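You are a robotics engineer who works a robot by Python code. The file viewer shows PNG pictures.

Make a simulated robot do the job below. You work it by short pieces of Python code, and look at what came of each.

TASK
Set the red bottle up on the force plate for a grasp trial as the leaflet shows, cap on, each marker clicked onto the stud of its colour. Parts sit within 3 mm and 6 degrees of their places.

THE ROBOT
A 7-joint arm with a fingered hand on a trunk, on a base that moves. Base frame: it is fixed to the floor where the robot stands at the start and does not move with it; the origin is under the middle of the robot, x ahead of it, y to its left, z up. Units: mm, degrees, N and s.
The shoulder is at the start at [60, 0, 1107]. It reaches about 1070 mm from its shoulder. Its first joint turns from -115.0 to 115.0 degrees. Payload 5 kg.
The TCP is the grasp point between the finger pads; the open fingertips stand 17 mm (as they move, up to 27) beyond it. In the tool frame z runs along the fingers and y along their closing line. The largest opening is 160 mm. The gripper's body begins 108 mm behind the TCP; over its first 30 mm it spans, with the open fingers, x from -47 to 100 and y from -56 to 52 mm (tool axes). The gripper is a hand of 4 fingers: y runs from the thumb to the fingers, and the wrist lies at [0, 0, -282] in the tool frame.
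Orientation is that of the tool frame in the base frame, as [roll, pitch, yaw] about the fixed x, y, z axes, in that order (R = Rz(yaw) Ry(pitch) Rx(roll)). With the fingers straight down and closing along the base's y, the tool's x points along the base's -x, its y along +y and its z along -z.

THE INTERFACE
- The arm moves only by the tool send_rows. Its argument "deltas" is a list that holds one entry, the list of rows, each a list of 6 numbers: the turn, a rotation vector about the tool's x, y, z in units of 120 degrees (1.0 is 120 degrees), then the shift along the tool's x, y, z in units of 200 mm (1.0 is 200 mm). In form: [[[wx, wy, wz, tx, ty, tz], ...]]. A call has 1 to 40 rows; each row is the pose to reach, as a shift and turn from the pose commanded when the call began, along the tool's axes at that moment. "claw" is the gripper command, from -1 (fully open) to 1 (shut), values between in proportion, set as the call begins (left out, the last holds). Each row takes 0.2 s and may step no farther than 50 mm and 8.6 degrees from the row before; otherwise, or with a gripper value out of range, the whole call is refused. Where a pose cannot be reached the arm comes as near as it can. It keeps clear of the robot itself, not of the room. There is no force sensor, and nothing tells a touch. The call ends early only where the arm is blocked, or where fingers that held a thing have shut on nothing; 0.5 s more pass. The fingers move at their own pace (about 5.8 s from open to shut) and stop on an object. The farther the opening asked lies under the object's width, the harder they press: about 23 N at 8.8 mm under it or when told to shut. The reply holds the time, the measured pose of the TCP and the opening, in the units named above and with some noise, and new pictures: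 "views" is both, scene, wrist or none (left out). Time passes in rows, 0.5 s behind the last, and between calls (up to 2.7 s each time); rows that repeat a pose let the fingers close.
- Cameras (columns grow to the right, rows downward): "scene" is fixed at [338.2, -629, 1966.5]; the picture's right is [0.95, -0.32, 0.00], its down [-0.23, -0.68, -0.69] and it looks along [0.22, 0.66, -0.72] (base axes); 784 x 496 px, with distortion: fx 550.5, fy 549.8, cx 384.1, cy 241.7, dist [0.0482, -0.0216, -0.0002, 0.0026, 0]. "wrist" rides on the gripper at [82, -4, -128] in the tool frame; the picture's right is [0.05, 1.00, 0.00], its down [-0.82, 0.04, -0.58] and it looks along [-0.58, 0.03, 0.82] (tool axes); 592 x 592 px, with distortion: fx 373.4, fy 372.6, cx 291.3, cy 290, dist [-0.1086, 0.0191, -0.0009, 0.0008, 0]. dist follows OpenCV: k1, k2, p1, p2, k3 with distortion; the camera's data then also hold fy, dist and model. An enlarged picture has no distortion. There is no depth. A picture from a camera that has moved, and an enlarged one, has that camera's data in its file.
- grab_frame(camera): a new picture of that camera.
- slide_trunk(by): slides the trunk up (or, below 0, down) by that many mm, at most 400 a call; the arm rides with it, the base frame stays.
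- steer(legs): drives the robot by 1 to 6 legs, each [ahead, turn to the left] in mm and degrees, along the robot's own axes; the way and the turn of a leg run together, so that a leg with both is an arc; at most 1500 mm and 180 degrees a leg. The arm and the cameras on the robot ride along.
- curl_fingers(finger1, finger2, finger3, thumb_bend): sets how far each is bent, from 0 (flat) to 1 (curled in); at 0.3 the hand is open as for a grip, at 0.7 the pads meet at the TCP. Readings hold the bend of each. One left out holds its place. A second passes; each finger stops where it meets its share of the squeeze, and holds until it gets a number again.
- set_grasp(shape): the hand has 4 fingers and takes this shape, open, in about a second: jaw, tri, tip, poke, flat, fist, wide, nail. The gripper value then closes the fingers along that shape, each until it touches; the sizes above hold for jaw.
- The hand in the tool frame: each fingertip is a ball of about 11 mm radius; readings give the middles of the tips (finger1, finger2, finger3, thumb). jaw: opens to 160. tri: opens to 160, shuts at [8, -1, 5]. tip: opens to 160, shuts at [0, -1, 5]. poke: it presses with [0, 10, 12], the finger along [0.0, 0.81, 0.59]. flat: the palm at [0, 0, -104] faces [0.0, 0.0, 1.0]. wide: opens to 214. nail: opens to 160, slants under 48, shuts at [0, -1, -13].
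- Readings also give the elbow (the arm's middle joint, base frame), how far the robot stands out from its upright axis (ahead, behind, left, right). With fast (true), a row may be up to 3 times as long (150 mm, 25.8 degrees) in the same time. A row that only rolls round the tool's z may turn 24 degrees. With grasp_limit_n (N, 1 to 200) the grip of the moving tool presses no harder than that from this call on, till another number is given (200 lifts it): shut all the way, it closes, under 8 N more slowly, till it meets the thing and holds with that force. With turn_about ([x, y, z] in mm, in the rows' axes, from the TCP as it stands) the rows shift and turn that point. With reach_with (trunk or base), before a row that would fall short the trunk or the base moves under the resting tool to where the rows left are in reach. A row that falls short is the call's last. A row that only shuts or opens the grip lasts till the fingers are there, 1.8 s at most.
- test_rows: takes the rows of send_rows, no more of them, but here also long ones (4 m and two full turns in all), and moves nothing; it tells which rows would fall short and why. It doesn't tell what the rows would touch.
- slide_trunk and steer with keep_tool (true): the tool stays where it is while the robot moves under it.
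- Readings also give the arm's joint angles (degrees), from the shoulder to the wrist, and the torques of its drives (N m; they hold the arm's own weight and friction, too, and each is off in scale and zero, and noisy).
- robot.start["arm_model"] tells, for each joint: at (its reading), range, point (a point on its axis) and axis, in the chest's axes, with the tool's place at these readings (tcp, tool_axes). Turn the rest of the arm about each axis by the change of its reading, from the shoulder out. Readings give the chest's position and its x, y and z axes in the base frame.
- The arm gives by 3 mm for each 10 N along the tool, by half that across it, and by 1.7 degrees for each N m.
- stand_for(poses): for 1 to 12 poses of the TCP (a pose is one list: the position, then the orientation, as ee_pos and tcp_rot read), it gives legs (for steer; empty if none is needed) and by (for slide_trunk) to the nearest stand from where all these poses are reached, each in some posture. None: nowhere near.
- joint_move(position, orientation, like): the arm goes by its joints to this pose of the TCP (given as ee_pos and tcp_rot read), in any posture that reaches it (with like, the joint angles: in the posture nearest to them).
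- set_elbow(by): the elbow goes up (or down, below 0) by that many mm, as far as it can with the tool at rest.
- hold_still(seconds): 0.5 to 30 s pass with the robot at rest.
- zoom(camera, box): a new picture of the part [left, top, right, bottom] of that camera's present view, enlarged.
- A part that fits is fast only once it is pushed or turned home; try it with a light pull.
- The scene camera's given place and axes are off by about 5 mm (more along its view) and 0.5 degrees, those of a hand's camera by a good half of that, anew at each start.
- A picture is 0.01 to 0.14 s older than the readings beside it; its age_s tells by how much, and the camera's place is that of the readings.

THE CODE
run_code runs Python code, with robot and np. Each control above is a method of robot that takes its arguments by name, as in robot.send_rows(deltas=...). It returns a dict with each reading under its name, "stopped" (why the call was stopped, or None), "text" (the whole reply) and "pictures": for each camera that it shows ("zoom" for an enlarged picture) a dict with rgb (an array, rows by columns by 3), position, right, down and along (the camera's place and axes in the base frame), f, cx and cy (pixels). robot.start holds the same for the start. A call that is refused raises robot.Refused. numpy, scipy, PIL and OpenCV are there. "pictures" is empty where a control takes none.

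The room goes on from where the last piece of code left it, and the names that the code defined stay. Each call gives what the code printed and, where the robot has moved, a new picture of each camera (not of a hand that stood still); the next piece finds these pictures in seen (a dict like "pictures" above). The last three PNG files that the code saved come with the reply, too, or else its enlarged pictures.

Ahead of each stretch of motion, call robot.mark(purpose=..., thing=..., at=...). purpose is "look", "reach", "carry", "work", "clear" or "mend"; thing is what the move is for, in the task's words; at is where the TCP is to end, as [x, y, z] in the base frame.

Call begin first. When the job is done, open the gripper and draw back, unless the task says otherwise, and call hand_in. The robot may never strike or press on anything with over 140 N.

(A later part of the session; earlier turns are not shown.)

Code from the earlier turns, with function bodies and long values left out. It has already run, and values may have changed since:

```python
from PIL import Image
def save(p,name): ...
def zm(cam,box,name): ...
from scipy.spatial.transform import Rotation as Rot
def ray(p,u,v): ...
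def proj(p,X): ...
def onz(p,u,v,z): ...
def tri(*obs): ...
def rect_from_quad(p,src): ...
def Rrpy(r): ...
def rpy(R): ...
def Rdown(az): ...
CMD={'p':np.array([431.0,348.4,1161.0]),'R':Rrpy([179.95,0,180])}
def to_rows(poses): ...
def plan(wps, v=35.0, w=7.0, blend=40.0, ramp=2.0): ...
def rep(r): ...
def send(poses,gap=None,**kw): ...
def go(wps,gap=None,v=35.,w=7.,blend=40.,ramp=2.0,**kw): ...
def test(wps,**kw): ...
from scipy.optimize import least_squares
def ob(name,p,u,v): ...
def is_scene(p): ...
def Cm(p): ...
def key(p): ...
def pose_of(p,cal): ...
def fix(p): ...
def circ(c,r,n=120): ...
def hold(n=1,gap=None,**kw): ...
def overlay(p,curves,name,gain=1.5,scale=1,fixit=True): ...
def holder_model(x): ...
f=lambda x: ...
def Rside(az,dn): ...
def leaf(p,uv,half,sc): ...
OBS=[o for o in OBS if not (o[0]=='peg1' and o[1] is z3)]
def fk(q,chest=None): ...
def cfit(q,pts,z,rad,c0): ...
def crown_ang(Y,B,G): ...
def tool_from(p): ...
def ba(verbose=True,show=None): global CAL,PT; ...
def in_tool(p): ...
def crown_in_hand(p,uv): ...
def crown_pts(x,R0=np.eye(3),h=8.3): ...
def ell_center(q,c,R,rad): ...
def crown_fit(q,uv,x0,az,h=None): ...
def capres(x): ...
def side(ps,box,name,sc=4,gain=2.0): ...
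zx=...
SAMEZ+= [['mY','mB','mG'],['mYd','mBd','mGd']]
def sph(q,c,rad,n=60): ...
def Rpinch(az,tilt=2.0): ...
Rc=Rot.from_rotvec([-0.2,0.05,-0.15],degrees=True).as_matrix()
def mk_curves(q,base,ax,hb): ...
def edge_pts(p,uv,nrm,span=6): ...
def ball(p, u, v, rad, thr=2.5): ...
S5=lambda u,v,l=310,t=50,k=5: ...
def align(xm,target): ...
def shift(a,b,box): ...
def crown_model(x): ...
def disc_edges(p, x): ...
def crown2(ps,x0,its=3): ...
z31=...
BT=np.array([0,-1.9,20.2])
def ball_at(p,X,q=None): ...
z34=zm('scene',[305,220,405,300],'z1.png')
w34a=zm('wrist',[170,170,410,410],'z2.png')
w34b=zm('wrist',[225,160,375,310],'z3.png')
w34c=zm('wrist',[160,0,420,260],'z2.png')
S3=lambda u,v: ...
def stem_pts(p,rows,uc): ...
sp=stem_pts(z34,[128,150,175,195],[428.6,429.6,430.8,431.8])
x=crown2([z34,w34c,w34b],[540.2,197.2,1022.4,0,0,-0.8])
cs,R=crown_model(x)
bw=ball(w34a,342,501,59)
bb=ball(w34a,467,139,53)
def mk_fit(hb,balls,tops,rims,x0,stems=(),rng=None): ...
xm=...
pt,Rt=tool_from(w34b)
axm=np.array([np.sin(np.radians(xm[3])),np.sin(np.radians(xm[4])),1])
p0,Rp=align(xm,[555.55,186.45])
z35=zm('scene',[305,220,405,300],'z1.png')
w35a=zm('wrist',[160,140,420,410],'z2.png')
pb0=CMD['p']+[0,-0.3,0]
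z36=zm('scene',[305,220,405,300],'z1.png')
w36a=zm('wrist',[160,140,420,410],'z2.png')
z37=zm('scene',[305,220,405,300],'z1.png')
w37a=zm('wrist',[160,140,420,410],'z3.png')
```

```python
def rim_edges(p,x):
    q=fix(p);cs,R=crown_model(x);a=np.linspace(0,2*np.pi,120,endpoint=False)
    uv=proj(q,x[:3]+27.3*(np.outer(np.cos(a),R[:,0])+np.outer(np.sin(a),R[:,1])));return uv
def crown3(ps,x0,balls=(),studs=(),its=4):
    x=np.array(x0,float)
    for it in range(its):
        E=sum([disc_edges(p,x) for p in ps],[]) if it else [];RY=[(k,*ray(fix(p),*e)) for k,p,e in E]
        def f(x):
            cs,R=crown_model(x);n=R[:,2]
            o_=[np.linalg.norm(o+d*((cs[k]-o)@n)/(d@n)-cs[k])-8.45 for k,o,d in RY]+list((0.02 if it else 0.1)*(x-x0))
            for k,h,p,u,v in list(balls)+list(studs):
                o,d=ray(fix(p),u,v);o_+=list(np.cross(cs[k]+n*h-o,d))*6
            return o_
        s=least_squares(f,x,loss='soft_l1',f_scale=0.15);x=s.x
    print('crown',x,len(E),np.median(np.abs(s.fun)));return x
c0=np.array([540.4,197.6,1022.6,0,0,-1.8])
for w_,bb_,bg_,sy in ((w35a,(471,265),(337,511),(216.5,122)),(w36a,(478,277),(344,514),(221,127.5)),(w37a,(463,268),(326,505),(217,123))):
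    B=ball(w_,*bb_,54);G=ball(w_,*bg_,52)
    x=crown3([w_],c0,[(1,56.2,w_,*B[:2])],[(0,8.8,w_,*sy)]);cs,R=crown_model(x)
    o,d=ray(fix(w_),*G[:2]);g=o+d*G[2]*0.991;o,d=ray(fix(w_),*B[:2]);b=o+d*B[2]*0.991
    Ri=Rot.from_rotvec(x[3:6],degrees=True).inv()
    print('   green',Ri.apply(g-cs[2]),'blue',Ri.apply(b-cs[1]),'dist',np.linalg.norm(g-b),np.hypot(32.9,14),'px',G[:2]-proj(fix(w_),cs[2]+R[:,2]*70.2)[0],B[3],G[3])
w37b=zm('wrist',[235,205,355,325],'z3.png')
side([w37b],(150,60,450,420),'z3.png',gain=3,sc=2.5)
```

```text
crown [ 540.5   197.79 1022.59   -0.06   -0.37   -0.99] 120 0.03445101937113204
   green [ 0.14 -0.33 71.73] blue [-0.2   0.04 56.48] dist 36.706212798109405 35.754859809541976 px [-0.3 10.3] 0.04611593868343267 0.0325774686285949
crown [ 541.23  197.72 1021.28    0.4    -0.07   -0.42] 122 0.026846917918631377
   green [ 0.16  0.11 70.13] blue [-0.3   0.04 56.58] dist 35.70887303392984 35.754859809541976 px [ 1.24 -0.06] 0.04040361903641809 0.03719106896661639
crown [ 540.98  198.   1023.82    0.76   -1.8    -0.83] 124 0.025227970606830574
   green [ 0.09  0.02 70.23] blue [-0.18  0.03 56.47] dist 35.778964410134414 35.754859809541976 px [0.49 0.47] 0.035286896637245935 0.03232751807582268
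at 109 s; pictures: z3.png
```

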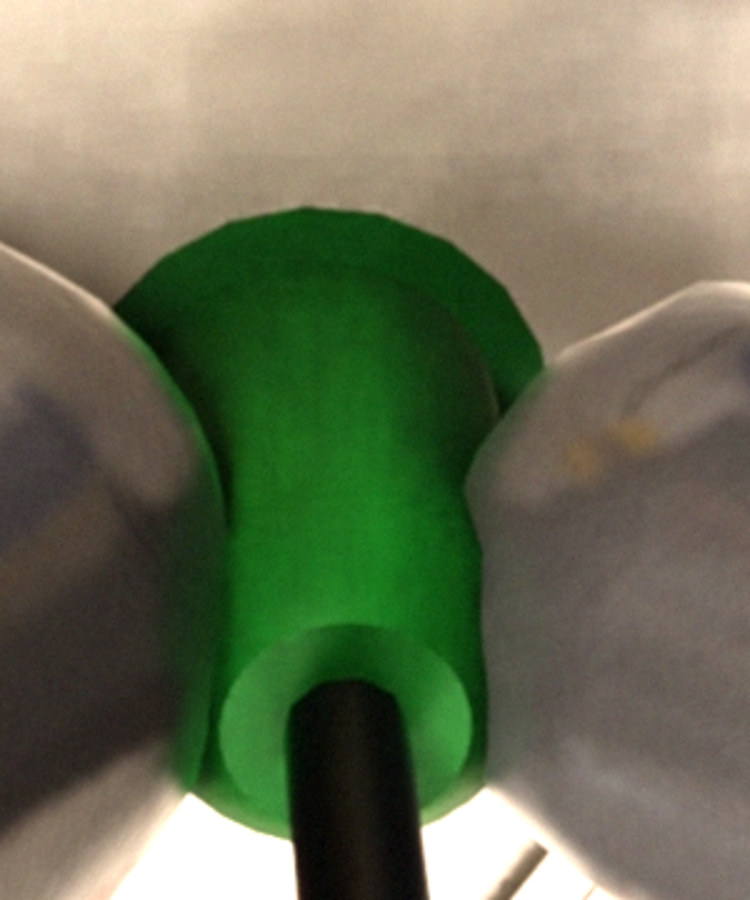

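```python
robot.mark(purpose='work',thing='green marker',at=list(pb0+[0,0,-3]))
r=send([(pb0+[0,0,-d],CMD['R']) for d in (1.8,3)])
p0=CMD['p'].copy();R0=CMD['R'].copy()
OFF=np.array([3.2,0.8,-1.5])
Rg=Rpinch(190,3.0); pg=PT['bY']-[0,0,42]-Rg@BT-OFF
ph=pg+[0,0,66]
ps=[(p0,R0)]*2+plan([(p0+[0,0,110],R0),(ph+[-25,50,100],Rc@Rg),(ph,Rc@Rg)],v=24,ramp=3,blend=25)
t=robot.test_rows(deltas=[to_rows(ps)]); print(len(ps),t['text'],pg)
print([np.round(p-p0).tolist() for p,R in ps[:14]])
def clearance(ps,obst,gap):
    # rough distance of the hand's lower parts to upright rods (x,y,top z)
    h=gap/2
    parts=[([0,h+11,6],11.5),([0,-h-13,4],13.5),([0,h+36,-12],14),([0,-h-38,-14],17)]+[([sx,y,z],13) for sx in (30,-30) for y,z in ((95,5),(110,-3),(124,-14),(85,-40))]
    best=[]
    for i in range(len(ps)-1):
        for s in (0,.33,.66):
            p=ps[i][0]*(1-s)+ps[i+1][0]*s;R=ps[i][1]
            for j,(c,rad) in enumerate(parts):
                X=p+R@c
                for k,o in enumerate(obst): best.append((round(float(np.hypot(np.linalg.norm(X[:2]-o[:2]),max(0,X[2]-o[2]))-rad-7),1),i,j,k))
    return sorted(best)
obst=[cs[1]+[0,0,55],cs[2]+[0,0,69]]
print(clearance(ps,obst,34)[:3],[c for c in clearance(ps,obst,34) if c[1]>=7][:3])
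```

```text
t 109.4 stopped None ee [554.2, 187.3, 1040.4] [175.5, 0.3, 145.0] err [ 0.49  0.38 -0.77] [ 0.19 -0.22  0.15] gap 8.4
   tips [[29.4, 94.7, 3.9], [0.0, 14.4, 6.8], [-30.4, 95.6, 4.4], [0.1, -15.5, 3.7]] q [3.0, 3.4, -10.9, 117.5, -13.7, 65.1, -58.9] tq [-1.05, -15.25, -1.17, -11.29, 0.27, 0.17, -0.09]
28 every row is in reach
fingertips at the last pose, as now bent (base frame): [[678.0, -17.0, 872.0], [722.0, -91.0, 866.0], [737.0, -6.0, 872.0], [727.0, -121.0, 866.0]] [ 722.04 -105.8   805.5 ]
[[0.0, 0.0, 0.0], [0.0, 0.0, 0.0], [0.0, 0.0, 6.0], [0.0, 0.0, 21.0], [0.0, 0.0, 43.0], [0.0, 0.0, 66.0], [0.0, -0.0, 90.0], [4.0, -6.0, 101.0], [12.0, -20.0, 95.0], [22.0, -37.0, 83.0], [32.0, -54.0, 70.0], [42.0, -71.0, 57.0], [52.0, -89.0, 44.0], [62.0, -106.0, 32.0]]
[(8.5, 0, 0, 1), (8.5, 0, 0, 1), (8.5, 0, 0, 1)] [(25.3, 9, 0, 1), (25.6, 8, 0, 1), (26.0, 8, 0, 1)]
at 109 s; pictures: scene, wrist
```

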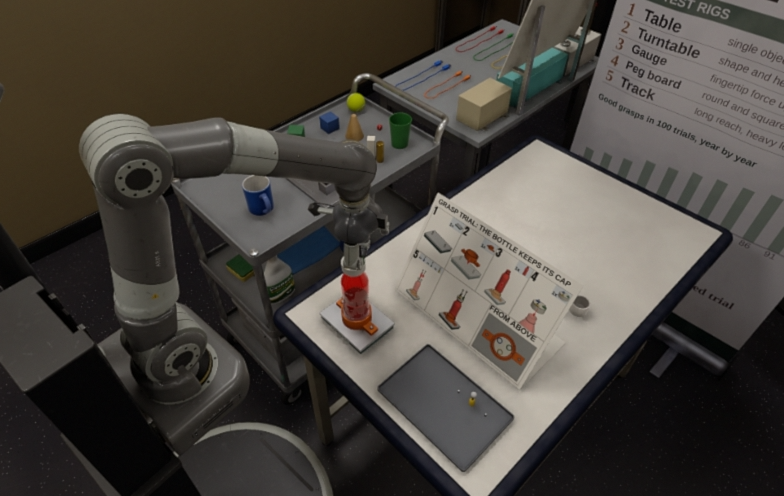

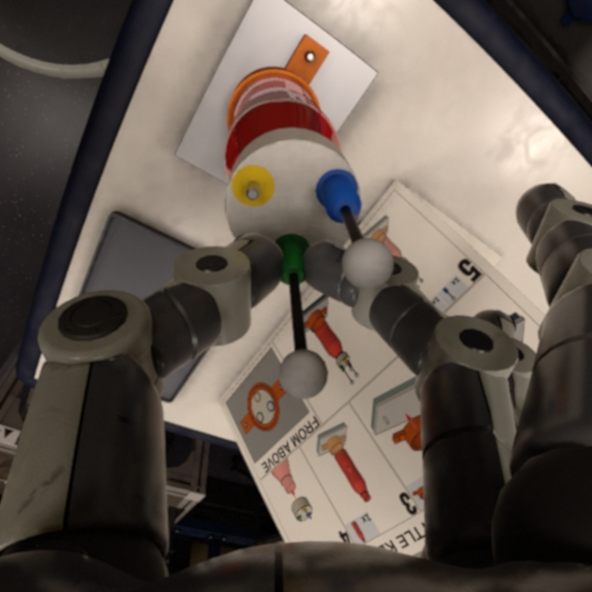

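```python
Rg=Rpinch(168,3.0); pg=PT['bY']-[0,0,42]-Rg@BT-OFF
ph=pg+[0,0,66]
ps=[(p0,R0)]*2+plan([(p0+[0,0,110],R0),(ph+[-25,50,100],Rc@Rg),(ph,Rc@Rg)],v=24,ramp=3,blend=25)
t=robot.test_rows(deltas=[to_rows(ps)]); print(len(ps),t['text'],pg)
print([c for c in clearance(ps,obst,34) if c[1]>=7][:3])
robot.mark(purpose='reach',thing='yellow marker',at=list(ph))
r=send(ps,gap=34)
z38=zm('scene',[305,220,405,300],'z1.png')
w38a=zm('wrist',[170,130,410,370],'z2.png')
print(ball_at(w38a,PT['bY']),proj(fix(w38a),PT['bY']))
```

```text
28 every row is in reach
fingertips at the last pose, as now bent (base frame): [[715.0, -6.0, 872.0], [727.0, -91.0, 866.0], [773.0, -18.0, 872.0], [721.0, -120.0, 866.0]] [ 722.36 -105.81  805.5 ]
[(26.2, 8, 0, 1), (26.5, 8, 0, 1), (26.6, 9, 0, 1)]
t 116.2 stopped None ee [723.5, -105.8, 871.1] [176.9, 0.1, 168.0] err [ 1.14  0.01 -0.4 ] [ 0.28 -0.17  0.15] gap 35.1
   tips [[29.9, 124.7, -14.7], [0.3, 28.0, 5.4], [-29.9, 125.6, -15.8], [-0.1, -29.9, 3.2]] q [34.7, 41.7, -16.5, 89.6, 1.7, 60.3, -122.9] tq [-1.12, -33.05, -4.67, -10.33, 0.29, 0.33, -0.09]
(np.float64(288.22218882007735), np.float64(243.29493828595417), np.float64(187.6561416928362), np.float64(0.03762659108225597)) [[290.71 241.31]]
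at 116 s; pictures: scene, wrist, z1.png, z2.png
```

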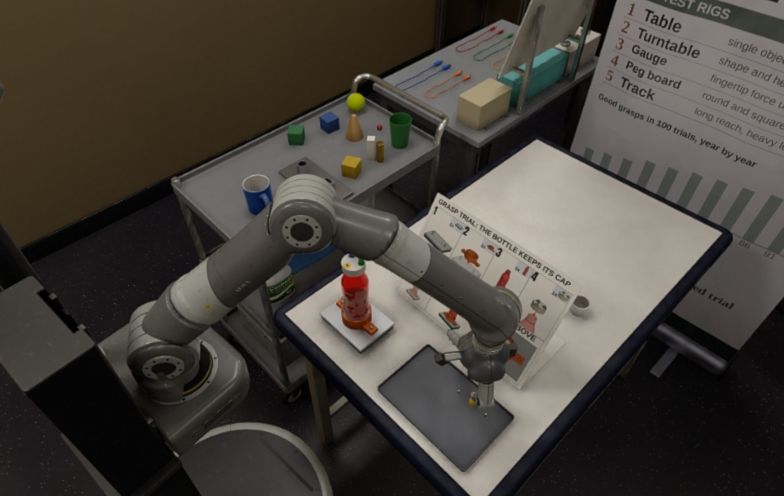

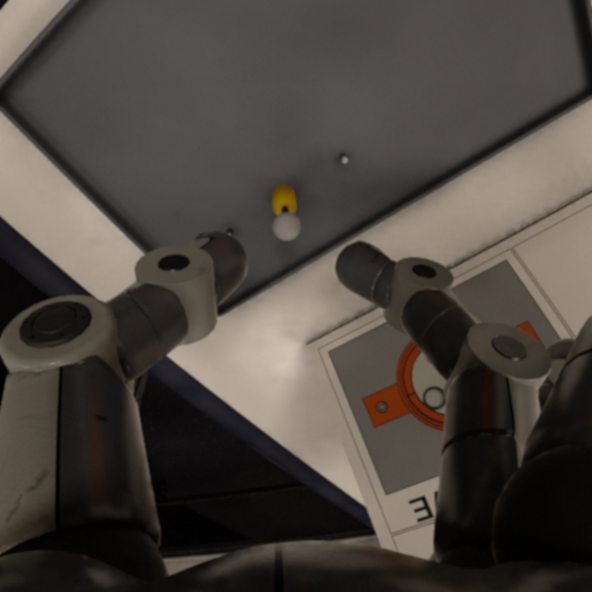

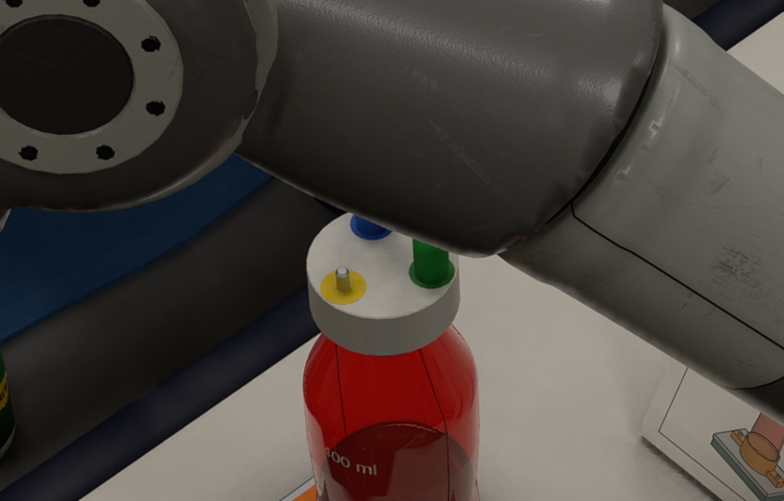

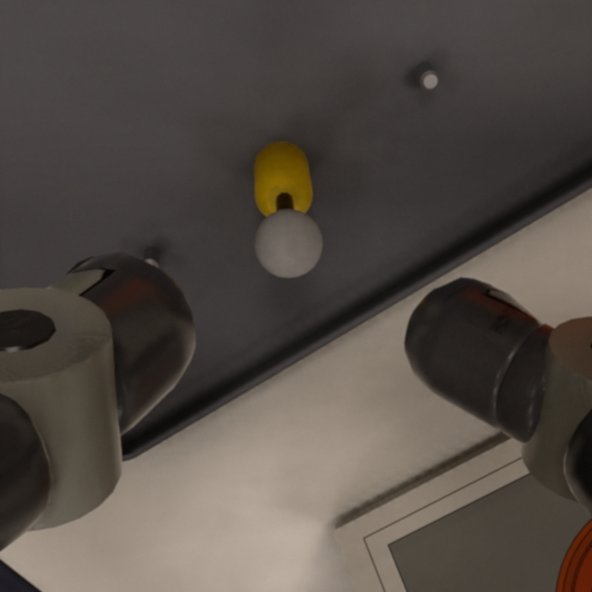

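```python
b1=ball_at(w38a,PT['bY']);ob('bY',w38a,*b1[:2])
ba(show=['bY'])
pt,Rt=tool_from(w38a);off=pt-CMD['p'];print('off',off)
OFF=0.8*off+0.2*(np.array(r['ee_pos'])-CMD['p'])
BT=np.array([0,-1.4,20.2])
pg=PT['bY']-[0,0,42]-Rg@BT-OFF
robot.mark(purpose='reach',thing='yellow marker',at=list(pg))
r=go([(pg+[0,0,52],Rc@Rg),(pg,Rc@Rg)],v=13)
w39a=zm('wrist',[170,170,410,410],'z2.png')
q=in_tool(w39a);axt=Rg.T@[0,0,1]
overlay(q,mk_curves(q,BT,axt,42),'z2.png',gain=2.5,scale=1.6,fixit=False)
```

```text
cost 69.41399206854297 scene [-5.15 -4.11  0.96 -0.14  0.23  0.19] [2.11 1.9  1.79 0.07 0.09 0.06] 
wrist [-0.79 -0.54  5.87 -0.02 -0.02 -0.03] [0.52 0.53 0.84 0.07 0.06 0.08]
bY [ 725.4  -105.91  825.72] [0.56 0.5  0.89] [0.3, 0.3, 0.4, 0.2, 0.7, 0.6, 0.2, 0.2, 0.1]
off [ 2.31  0.51 -1.96]
t 117.9 stopped None ee [726.6, -105.6, 806.0] [177.0, 0.0, 167.9] err [3.2  0.38 0.39] [ 0.2  -0.05  0.05] gap 34.9
   tips [[29.9, 124.7, -14.7], [0.3, 28.0, 5.4], [-29.9, 125.6, -15.8], [-0.1, -29.9, 3.2]] q [35.1, 48.0, -15.8, 89.5, 6.6, 53.2, -122.8] tq [-2.08, -33.24, -5.0, -9.09, 0.16, 0.32, -0.06]
at 118 s; pictures: scene, wrist, z2.png
```

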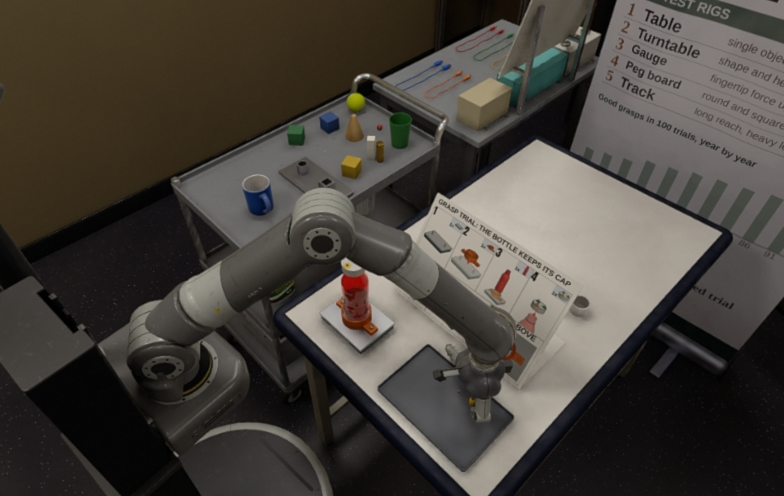

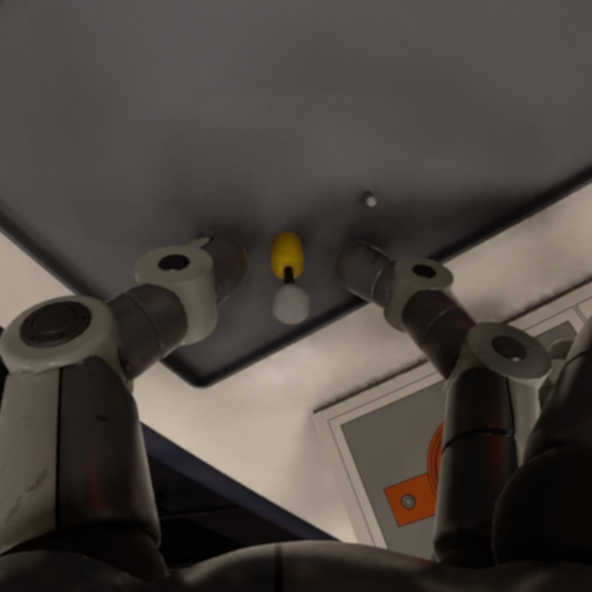

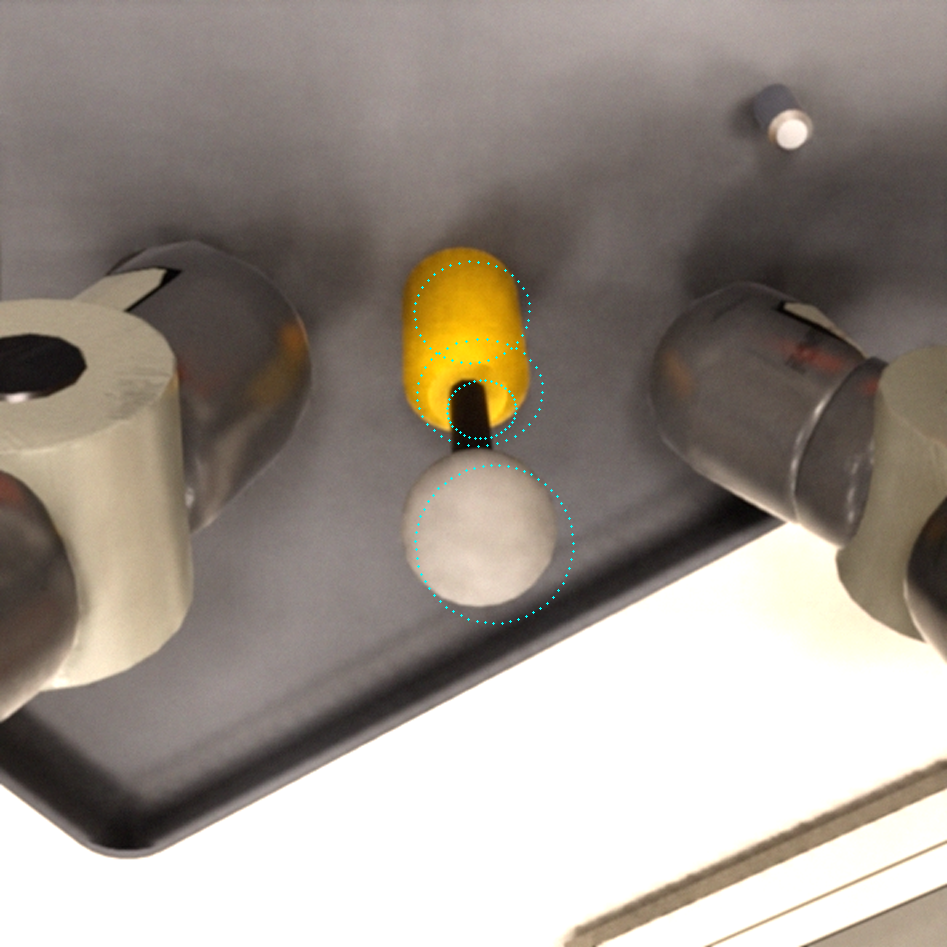

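```python
b1=ball(w39a,299.5,329.5,48);o,d=ray(q,*b1[:2]);bb=o+d*b1[2]*0.991;e=bb-42*axt-BT;print(b1,e)
e=np.clip(e,-2,2)*0.7+0.3*np.array([1.1,-1.3,1.1])
pg=CMD['p']+CMD['R']@e
robot.mark(purpose='reach',thing='yellow marker',at=list(pg))
r=send([(pg,CMD['R'])]*5,gap=0,grasp_limit_n=20)
w40a=zm('wrist',[170,170,410,410],'z2.png')
q=in_tool(w40a)
overlay(q,mk_curves(q,BT,axt,42),'z2.png',gain=2.5,scale=1.6,fixit=False)
```

```text
(np.float64(299.0468725702687), np.float64(330.8915218174852), np.float64(132.57314764295282), np.float64(0.060456935932489575)) [-1.13 -1.31  3.44]
t 119.3 stopped None ee [727.0, -106.6, 803.5] [177.1, 0.3, 168.0] err [ 3.41  0.68 -0.32] [ 0.04 -0.32  0.15] gap 11.4
   tips [[29.9, 124.7, -14.7], [-0.6, 15.5, 5.6], [-29.9, 125.6, -15.8], [-0.3, -16.8, 3.6]] q [35.2, 48.0, -15.8, 89.5, 6.6, 53.1, -122.8] tq [-1.25, -31.13, -3.56, -9.23, 0.47, 0.52, -0.15]
at 119 s; pictures: scene, wrist, z2.png
```

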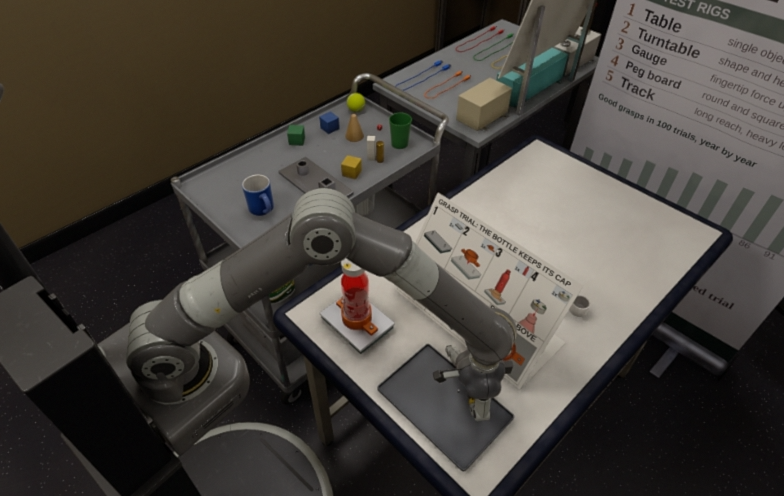

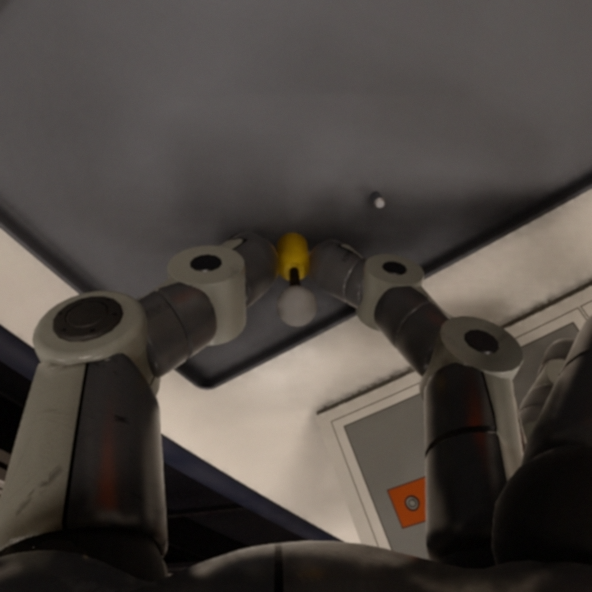

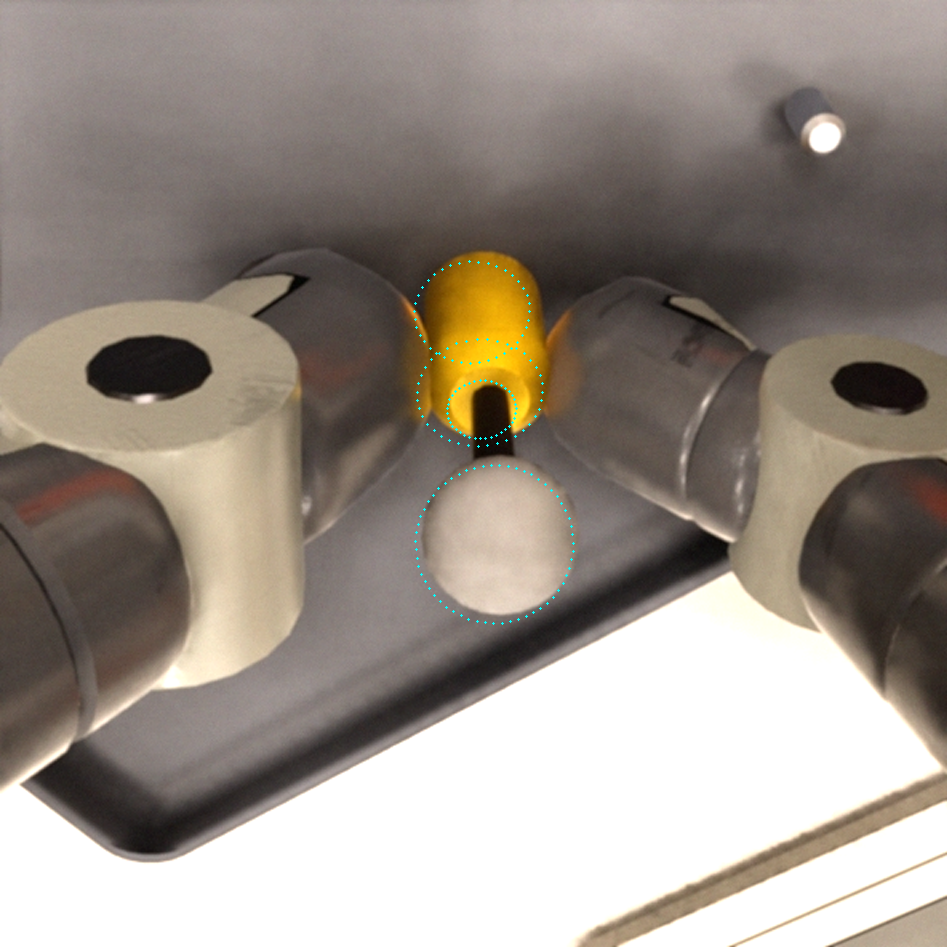

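```python
sY=onz(fix(z38),343,271,1031.2);print(sY)
Rp=Rpinch(204,3.0); pp=sY+[0,0,10]-Rp@[1,-0.3,20]-[0.6,0,0]
wp=[(CMD['p']+[0,0,70],CMD['R']),(pp+[0,-45,85],Rc@Rp),(pp+Rp@[8,0,0]+[0,0,45],Rc@Rp),(pp,Rc@Rp)]
ps=[(CMD['p'],CMD['R'])]+plan(wp,v=24,ramp=4,blend=25)
t=robot.test_rows(deltas=[to_rows(ps)]); print(len(ps),t['text'])
cl=clearance(ps,obst,10);print(cl[:3]);print([min(c for c in cl if c[1]==i) for i in range(15,len(ps)-1)])
print([np.round(p-pp).tolist() for p,R in ps[15:]])
```

```text
[ 523.84  189.73 1031.2 ]
30 every row is in reach
fingertips at the last pose, as now bent (base frame): [[447.0, 291.0, 1082.0], [519.0, 204.0, 1056.0], [502.0, 315.0, 1082.0], [532.0, 174.0, 1056.0]]
[(-7.6, 19, 8, 1), (-7.0, 19, 8, 1), (-4.8, 19, 8, 1)]
[(4.4, 15, 6, 1), (-0.2, 16, 6, 1), (5.1, 17, 6, 1), (-0.4, 18, 8, 1), (-7.6, 19, 8, 1), (0.9, 20, 8, 1), (19.4, 21, 8, 0), (38.7, 22, 8, 0), (35.1, 23, 0, 1), (24.9, 24, 1, 1), (14.8, 25, 1, 1), (11.4, 26, 1, 1), (9.2, 27, 1, 1), (8.0, 28, 1, 1)]
[[86.0, -154.0, -33.0], [75.0, -140.0, -18.0], [64.0, -126.0, -3.0], [53.0, -112.0, 12.0], [42.0, -98.0, 27.0], [31.0, -84.0, 43.0], [20.0, -70.0, 58.0], [9.0, -56.0, 72.0], [1.0, -42.0, 76.0], [-3.0, -25.0, 66.0], [-6.0, -10.0, 50.0], [-5.0, -3.0, 31.0], [-2.0, -1.0, 15.0], [-1.0, -0.0, 5.0], [0.0, 0.0, 0.0]]
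at 119 s; pictures: scene, wrist
```

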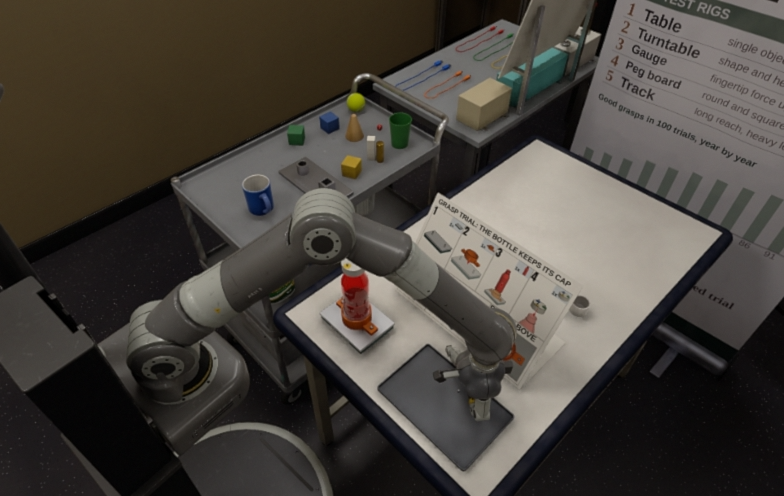

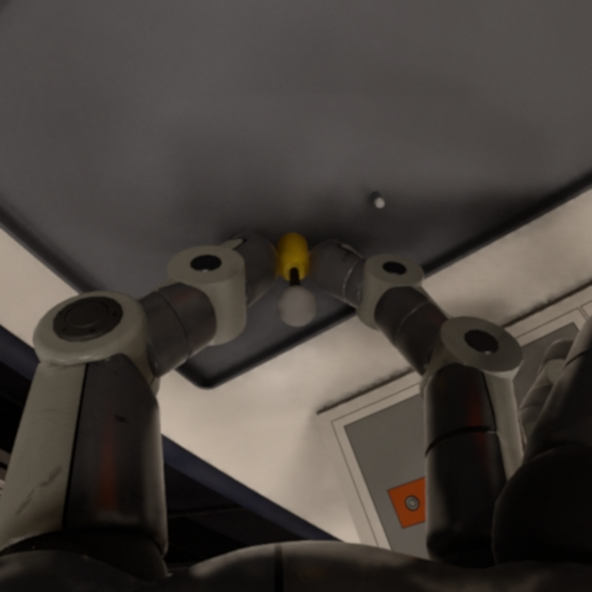

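```python
wp=[(CMD['p']+[0,0,70],CMD['R']),(pp+[85,-160,72],Rc@Rpinch(195,3)),(pp+Rp@[8,0,0]+[0,0,72],Rc@Rp),(pp,Rc@Rp)]
ps=[(CMD['p'],CMD['R'])]+plan(wp,v=26,ramp=4,blend=36)
t=robot.test_rows(deltas=[to_rows(ps)]); print(len(ps),t['text'])
cl=clearance(ps,obst,10);per=[min(c for c in cl if c[1]==i) for i in range(len(ps)-1)];print(per[10:])
print([np.round(p-pp).tolist() for p,R in ps[15:]])
if 'every row is in reach' in t['text'] and min(per)[0]>6 and min(per[:-6])[0]>20:
    robot.mark(purpose='carry',thing='yellow marker',at=list(pp))
    r=send(ps)
    z41=zm('scene',[305,220,405,300],'z1.png')
    w41c=zm('wrist',[160,0,420,260],'z2.png')
    w41a=zm('wrist',[170,190,410,470],'z3.png')
    w41b=zm('wrist',[220,190,370,340],'z4.png')
    side([z41],(260,60,480,360),'z1.png',gain=1.6,sc=3.5)
    side([w41c,w41a],(0,0,592,592),'z2.png',gain=1.3,sc=1)
    side([w41b],(0,0,592,592),'z3.png',gain=1.5,sc=1)
```

```text
29 every row is in reach
fingertips at the last pose, as now bent (base frame): [[447.0, 291.0, 1082.0], [519.0, 204.0, 1056.0], [502.0, 315.0, 1082.0], [532.0, 174.0, 1056.0]]
[(106.8, 10, 6, 1), (90.4, 11, 6, 1), (74.4, 12, 6, 1), (59.2, 13, 6, 1), (48.2, 14, 6, 1), (45.4, 15, 6, 1), (46.1, 16, 5, 1), (41.5, 17, 5, 1), (28.4, 18, 8, 1), (22.7, 19, 8, 1), (24.8, 20, 8, 1), (30.0, 21, 0, 1), (27.8, 22, 0, 1), (22.0, 23, 1, 1), (12.7, 24, 1, 1), (10.3, 25, 1, 1), (8.7, 26, 1, 1), (7.9, 27, 1, 1)]
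[[99.0, -177.0, 40.0], [89.0, -164.0, 58.0], [78.0, -147.0, 69.0], [65.0, -127.0, 72.0], [52.0, -104.0, 72.0], [39.0, -82.0, 72.0], [26.0, -59.0, 72.0], [13.0, -37.0, 72.0], [2.0, -18.0, 68.0], [-4.0, -6.0, 56.0], [-4.0, -2.0, 35.0], [-2.0, -1.0, 17.0], [-1.0, -0.0, 5.0], [0.0, 0.0, 0.0]]
t 125.4 stopped None ee [525.9, 189.0, 1061.2] [177.0, 0.0, -156.1] err [ 1.45 -0.46  0.01] [ 0.2  -0.05  0.05] gap 10.4
   tips [[29.7, 93.9, 3.4], [0.7, 12.9, 6.0], [-29.8, 94.5, 4.9], [-0.3, -15.6, 3.1]] q [9.6, 1.2, -2.9, 117.0, -17.0, 73.3, -118.5] tq [-0.51, -17.17, -1.36, -12.05, 0.32, 0.33, -0.13]
at 125 s; pictures: scene, wrist, z1.png, z2.png, z3.png
```

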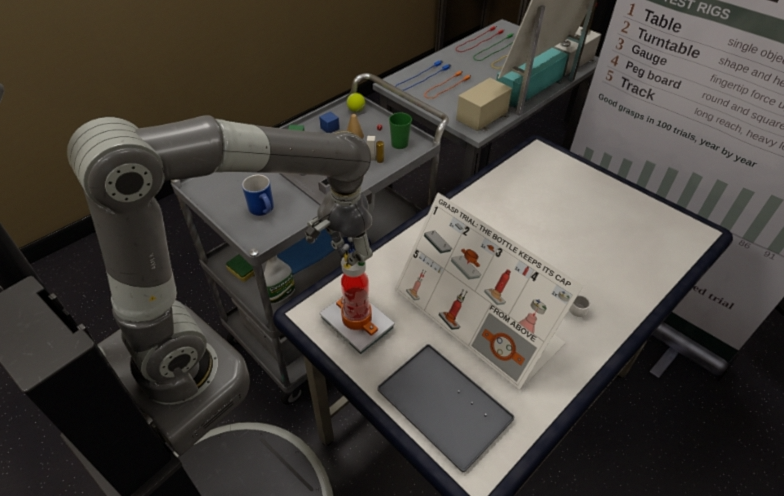

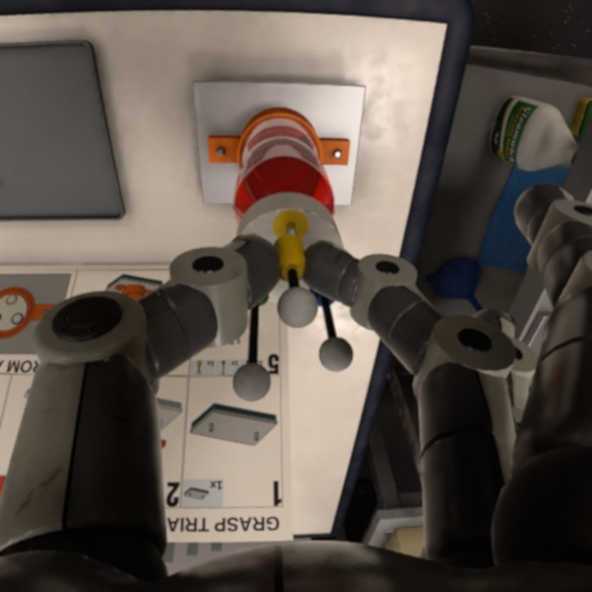

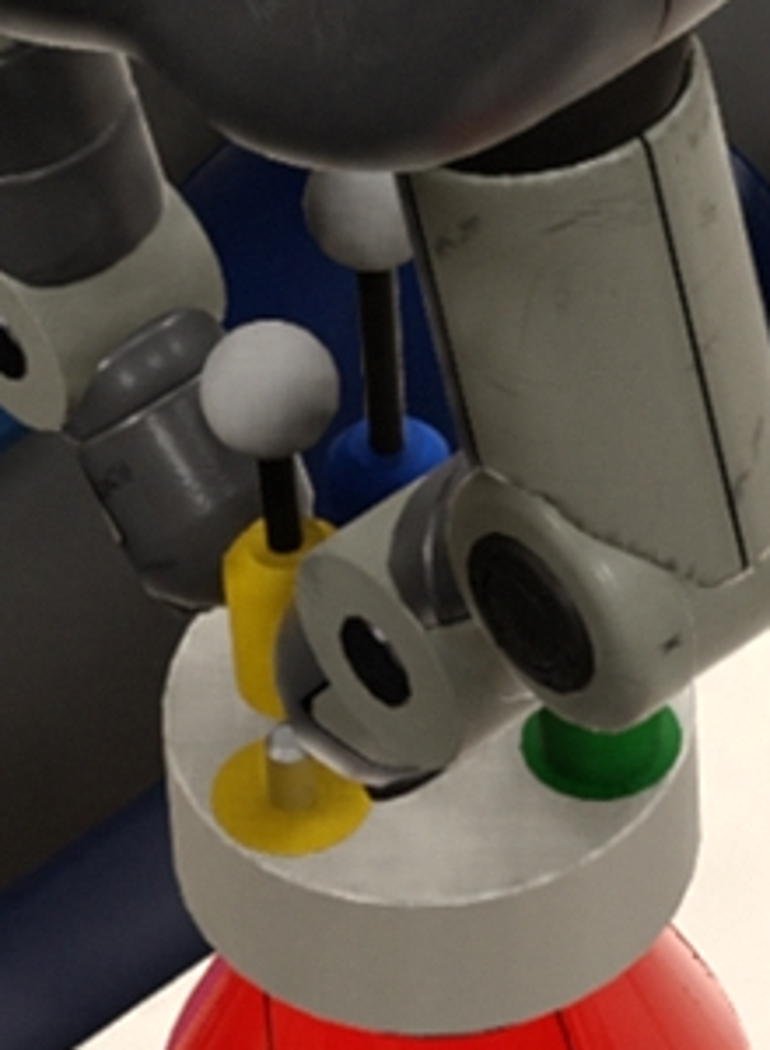

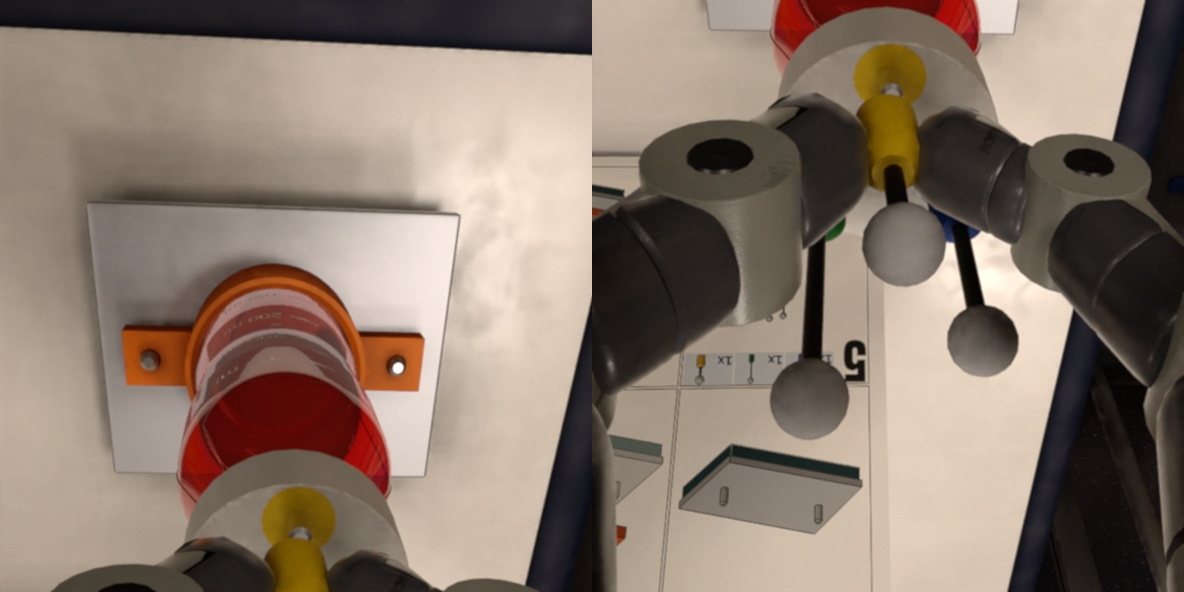

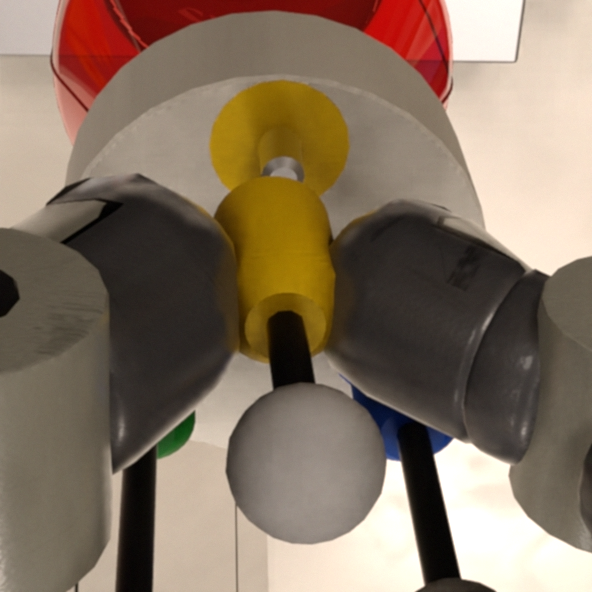

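```python
S3=lambda u,v:S5(u,v,260,60,3.5)
ob('pinL',w41c,398,368);ob('pinR',w41c,148,360);ob('c_near',w41c,88,203);ob('c_left',w41c,458,215);ob('c_right',w41c,114.5,472);ob('c_far',w41c,425,476)
ob('oY',w41b,282.5,180);ob('oY',z41,*S3(287,738));SAMEZ.append(['oY','mY'])
ba(show=['oY','mY'])
BB=ball(w41a,391,341,35.5);BG=ball(w41a,218,398,39)
x=crown3([z41,w41b],[540.5,197.7,1022.5,0,0,-0.8],[(1,56.2,w41a,*BB[:2]),(2,70.2,w41a,*BG[:2])]);cs,R=crown_model(x);print(cs[0],(PT['pinL']+PT['pinR'])/2)
bw=ball(w41b,306,463,79);bs=ball(z41,*S3(270.5,389),19.6);print(bw,bs)
xm=mk_fit(42,[(w41b,*bw[:2]),(z41,*bs[:2])],[(w41b,285.5,326),(z41,*S3(284,538))],[(w41b,*a) for a in [(273,177),(235,189),(215,214),(310,189),(329,217)]]+[(z41,*S3(*a)) for a in [(240,692),(275,719)]],cs[0]+[0,0,19])
pt,Rt=tool_from(w41b);print(xm[:3]-cs[0],'off',pt-CMD['p'],'base in tool',Rt.T@(xm[:3]-pt))
```

```text
cost 78.49760834215401 scene [-4.32 -3.92  1.8  -0.14  0.21  0.19] [1.92 1.84 1.69 0.07 0.08 0.05] 
wrist [-0.69 -0.32  6.14  0.   -0.   -0.04] [0.48 0.52 0.81 0.06 0.06 0.07]
mY [ 525.06  188.29 1031.01] [0.49 0.49 0.85] [0.1, 0.1]
oY [ 523.81  189.82 1031.07] [0.51 0.53 0.88] [0.2, 0.4]
crown [ 541.16  197.43 1022.85    0.19   -1.33   -1.33] 151 0.06329536482826725
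[ 523.75  189.84 1022.42] [540.81 197.21 823.6 ]
(np.float64(305.62723786207283), np.float64(462.9452658748009), np.float64(127.08892563192121), np.float64(0.023168710432458717)) (np.float64(336.56621770386647), np.float64(170.7899203689948), np.float64(1227.069133298943), np.float64(0.02540611470457188))
base [ 525.07  188.39 1042.24] lean to x,y [-1.13  1.16] res 0.17575519317956179 0.03621761896827724
[ 1.32 -1.45 19.82] off [ 1.6   0.12 -1.12] base in tool [ 1.35 -1.59 17.77]
at 125 s; pictures: none, as the robot has not moved
```

```python
sB=ball(z41,*S3(371,204),19.3,thr=5);print(sB)
OBS=[o for o in OBS if o[0]!='oY'];SAMEZ=[g for g in SAMEZ if 'oY' not in g]
ob('oB',w41a,*BB[:2]);ob('oB',z41,*sB[:2]);ob('oYb',w41b,*bw[:2]);ob('oYb',z41,*bs[:2])
ba(show=['oB','oYb','mBd'])
x=crown3([z41,w41b],[540.5,197.7,1022.5,0,0,-0.8],[(1,56.2,w41a,*BB[:2]),(2,70.2,w41a,*BG[:2]),(1,56.2,z41,*sB[:2])]);cs,R=crown_model(x);print(cs)
xm=mk_fit(42,[(w41b,*bw[:2]),(z41,*bs[:2])],[(w41b,285.5,326),(z41,*S3(284,538))],[(w41b,*a) for a in [(273,177),(235,189),(215,214),(310,189),(329,217)]]+[(z41,*S3(*a)) for a in [(240,692),(275,719)]],cs[0]+[0,0,19])
pt,Rt=tool_from(w41b);print(xm[:3]-cs[0],'off',pt-CMD['p'],'base in tool',Rt.T@(xm[:3]-pt))
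side([zx,z31,z38,z41],(295,195,475,375),'z1.png',gain=1.6,sc=2.5)
axm=np.array([np.sin(np.radians(xm[3])),np.sin(np.radians(xm[4])),1])
a=np.linspace(0,2*np.pi,120);ring=lambda c,r_:c+r_*(np.outer(np.cos(a),R[:,0])+np.outer(np.sin(a),R[:,1]))
overlay(w41b,mk_curves(fix(w41b),xm[:3],axm,42)+[ring(c,8.45) for c in cs]+[ring(x[:3],27.3),ring(x[:3]-21*R[:,2],27.6)],'z2.png',gain=1.3,scale=1.6)
```

```text
(np.float64(365.1818451699572), np.float64(117.76551016314531), np.float64(1271.6481658346863), np.float64(0.13541099739851115))
cost 78.57303825727817 scene [-4.65 -3.34  1.74 -0.12  0.22  0.18] [2.01 1.76 1.68 0.07 0.08 0.05] 
wrist [-0.82 -0.34  6.06  0.    0.01 -0.03] [0.49 0.52 0.81 0.06 0.06 0.07]
mBd [ 543.41  215.74 1022.08] [0.49 0.48 0.85] [0.4, 0.2, 0.4]
oB [ 542.31  215.69 1079.14] [0.69 0.96 1.24] [0.2, 0.3]
oYb [ 524.19  188.89 1084.65] [0.65 0.82 1.25] [0.0, 0.1]
crown [ 541.09  197.33 1022.84    0.18   -0.75   -1.03] 154 0.06762799697701904
[array([ 523.71,  189.65, 1022.59]), array([ 543.13,  216.22, 1022.92]), array([ 556.43,  186.12, 1023.01])]
base [ 525.06  188.14 1042.65] lean to x,y [-1.18  1.06] res 0.17567575482380438 0.17567575482380438
[ 1.34 -1.51 20.06] off [ 1.77  0.07 -0.8 ] base in tool [ 1.59 -1.7  17.68]
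at 125 s; pictures: z1.png, z2.png
```

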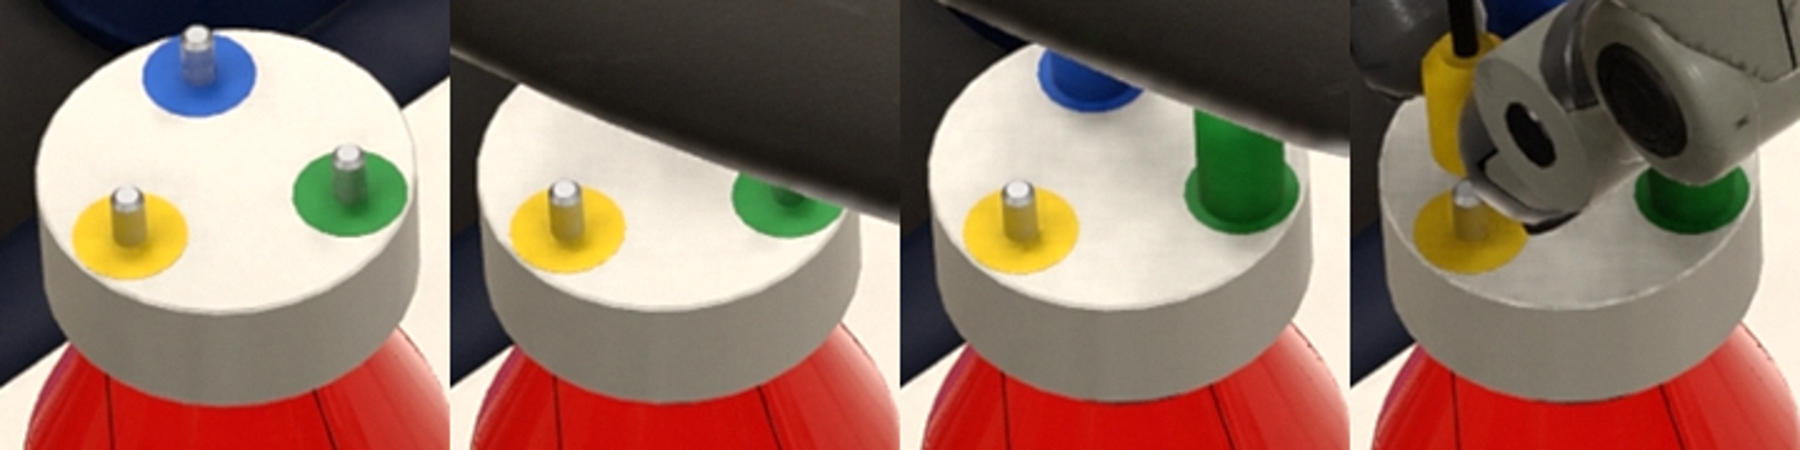

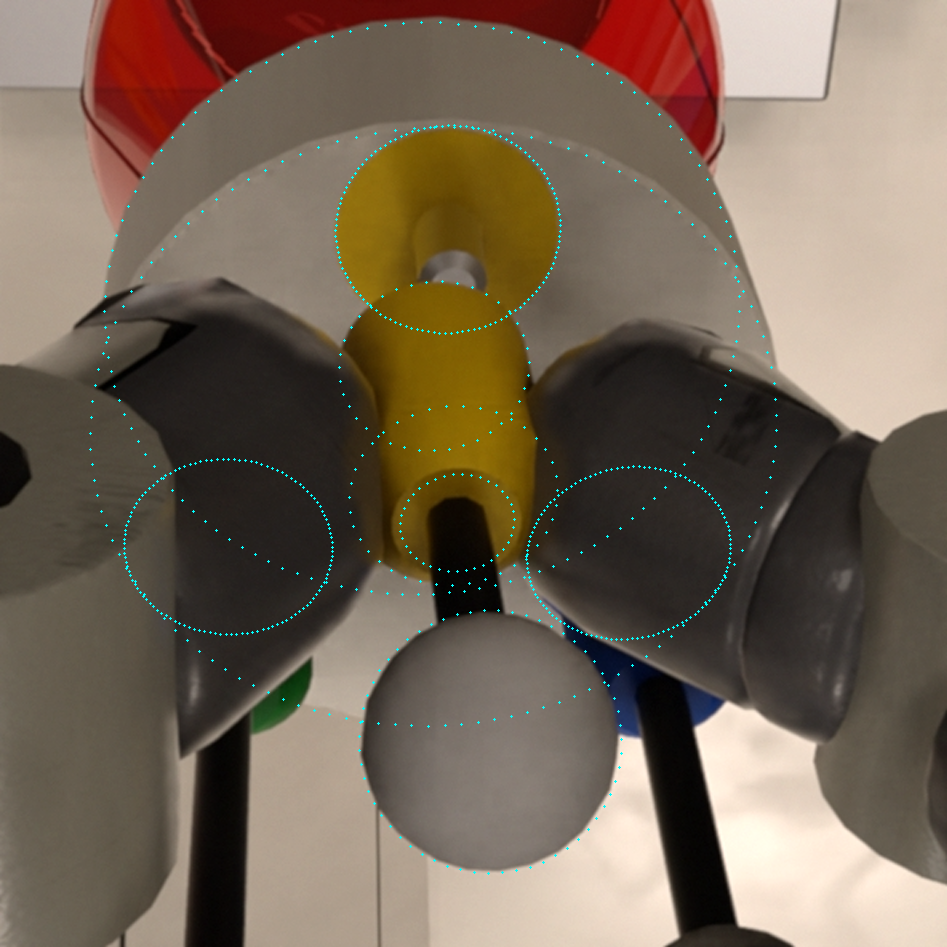

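```python
xm2=xm.copy();xm2[3:]=[-0.5,0.6]
p0,Rp=align(xm2,[523.7,189.65])
robot.mark(purpose='carry',thing='yellow marker',at=list(p0-[0,0,17.5]))
r=send([(p0-[0,0,d],Rp) for d in (2,5,8,10.5,12.5,15,17.5)])
z42=zm('scene',[305,220,405,300],'z1.png')
w42a=zm('wrist',[170,190,410,470],'z2.png')
side([z41,z42],(280,80,480,380),'z1.png',gain=1.6,sc=3)
```

```text
t 127.1 stopped None ee [524.4, 190.2, 1043.8] [176.4, 0.0, -156.1] err [ 1.15 -0.58  0.11] [ 0.15 -0.31  0.05] gap 10.4
   tips [[29.7, 93.9, 3.4], [0.7, 12.9, 6.0], [-29.8, 94.5, 4.9], [-0.3, -15.6, 3.1]] q [9.8, 2.2, -3.0, 118.5, -15.0, 70.3, -118.5] tq [-1.05, -16.72, -1.22, -11.89, 0.31, 0.32, -0.07]
at 127 s; pictures: scene, wrist, z2.png, z1.png
```

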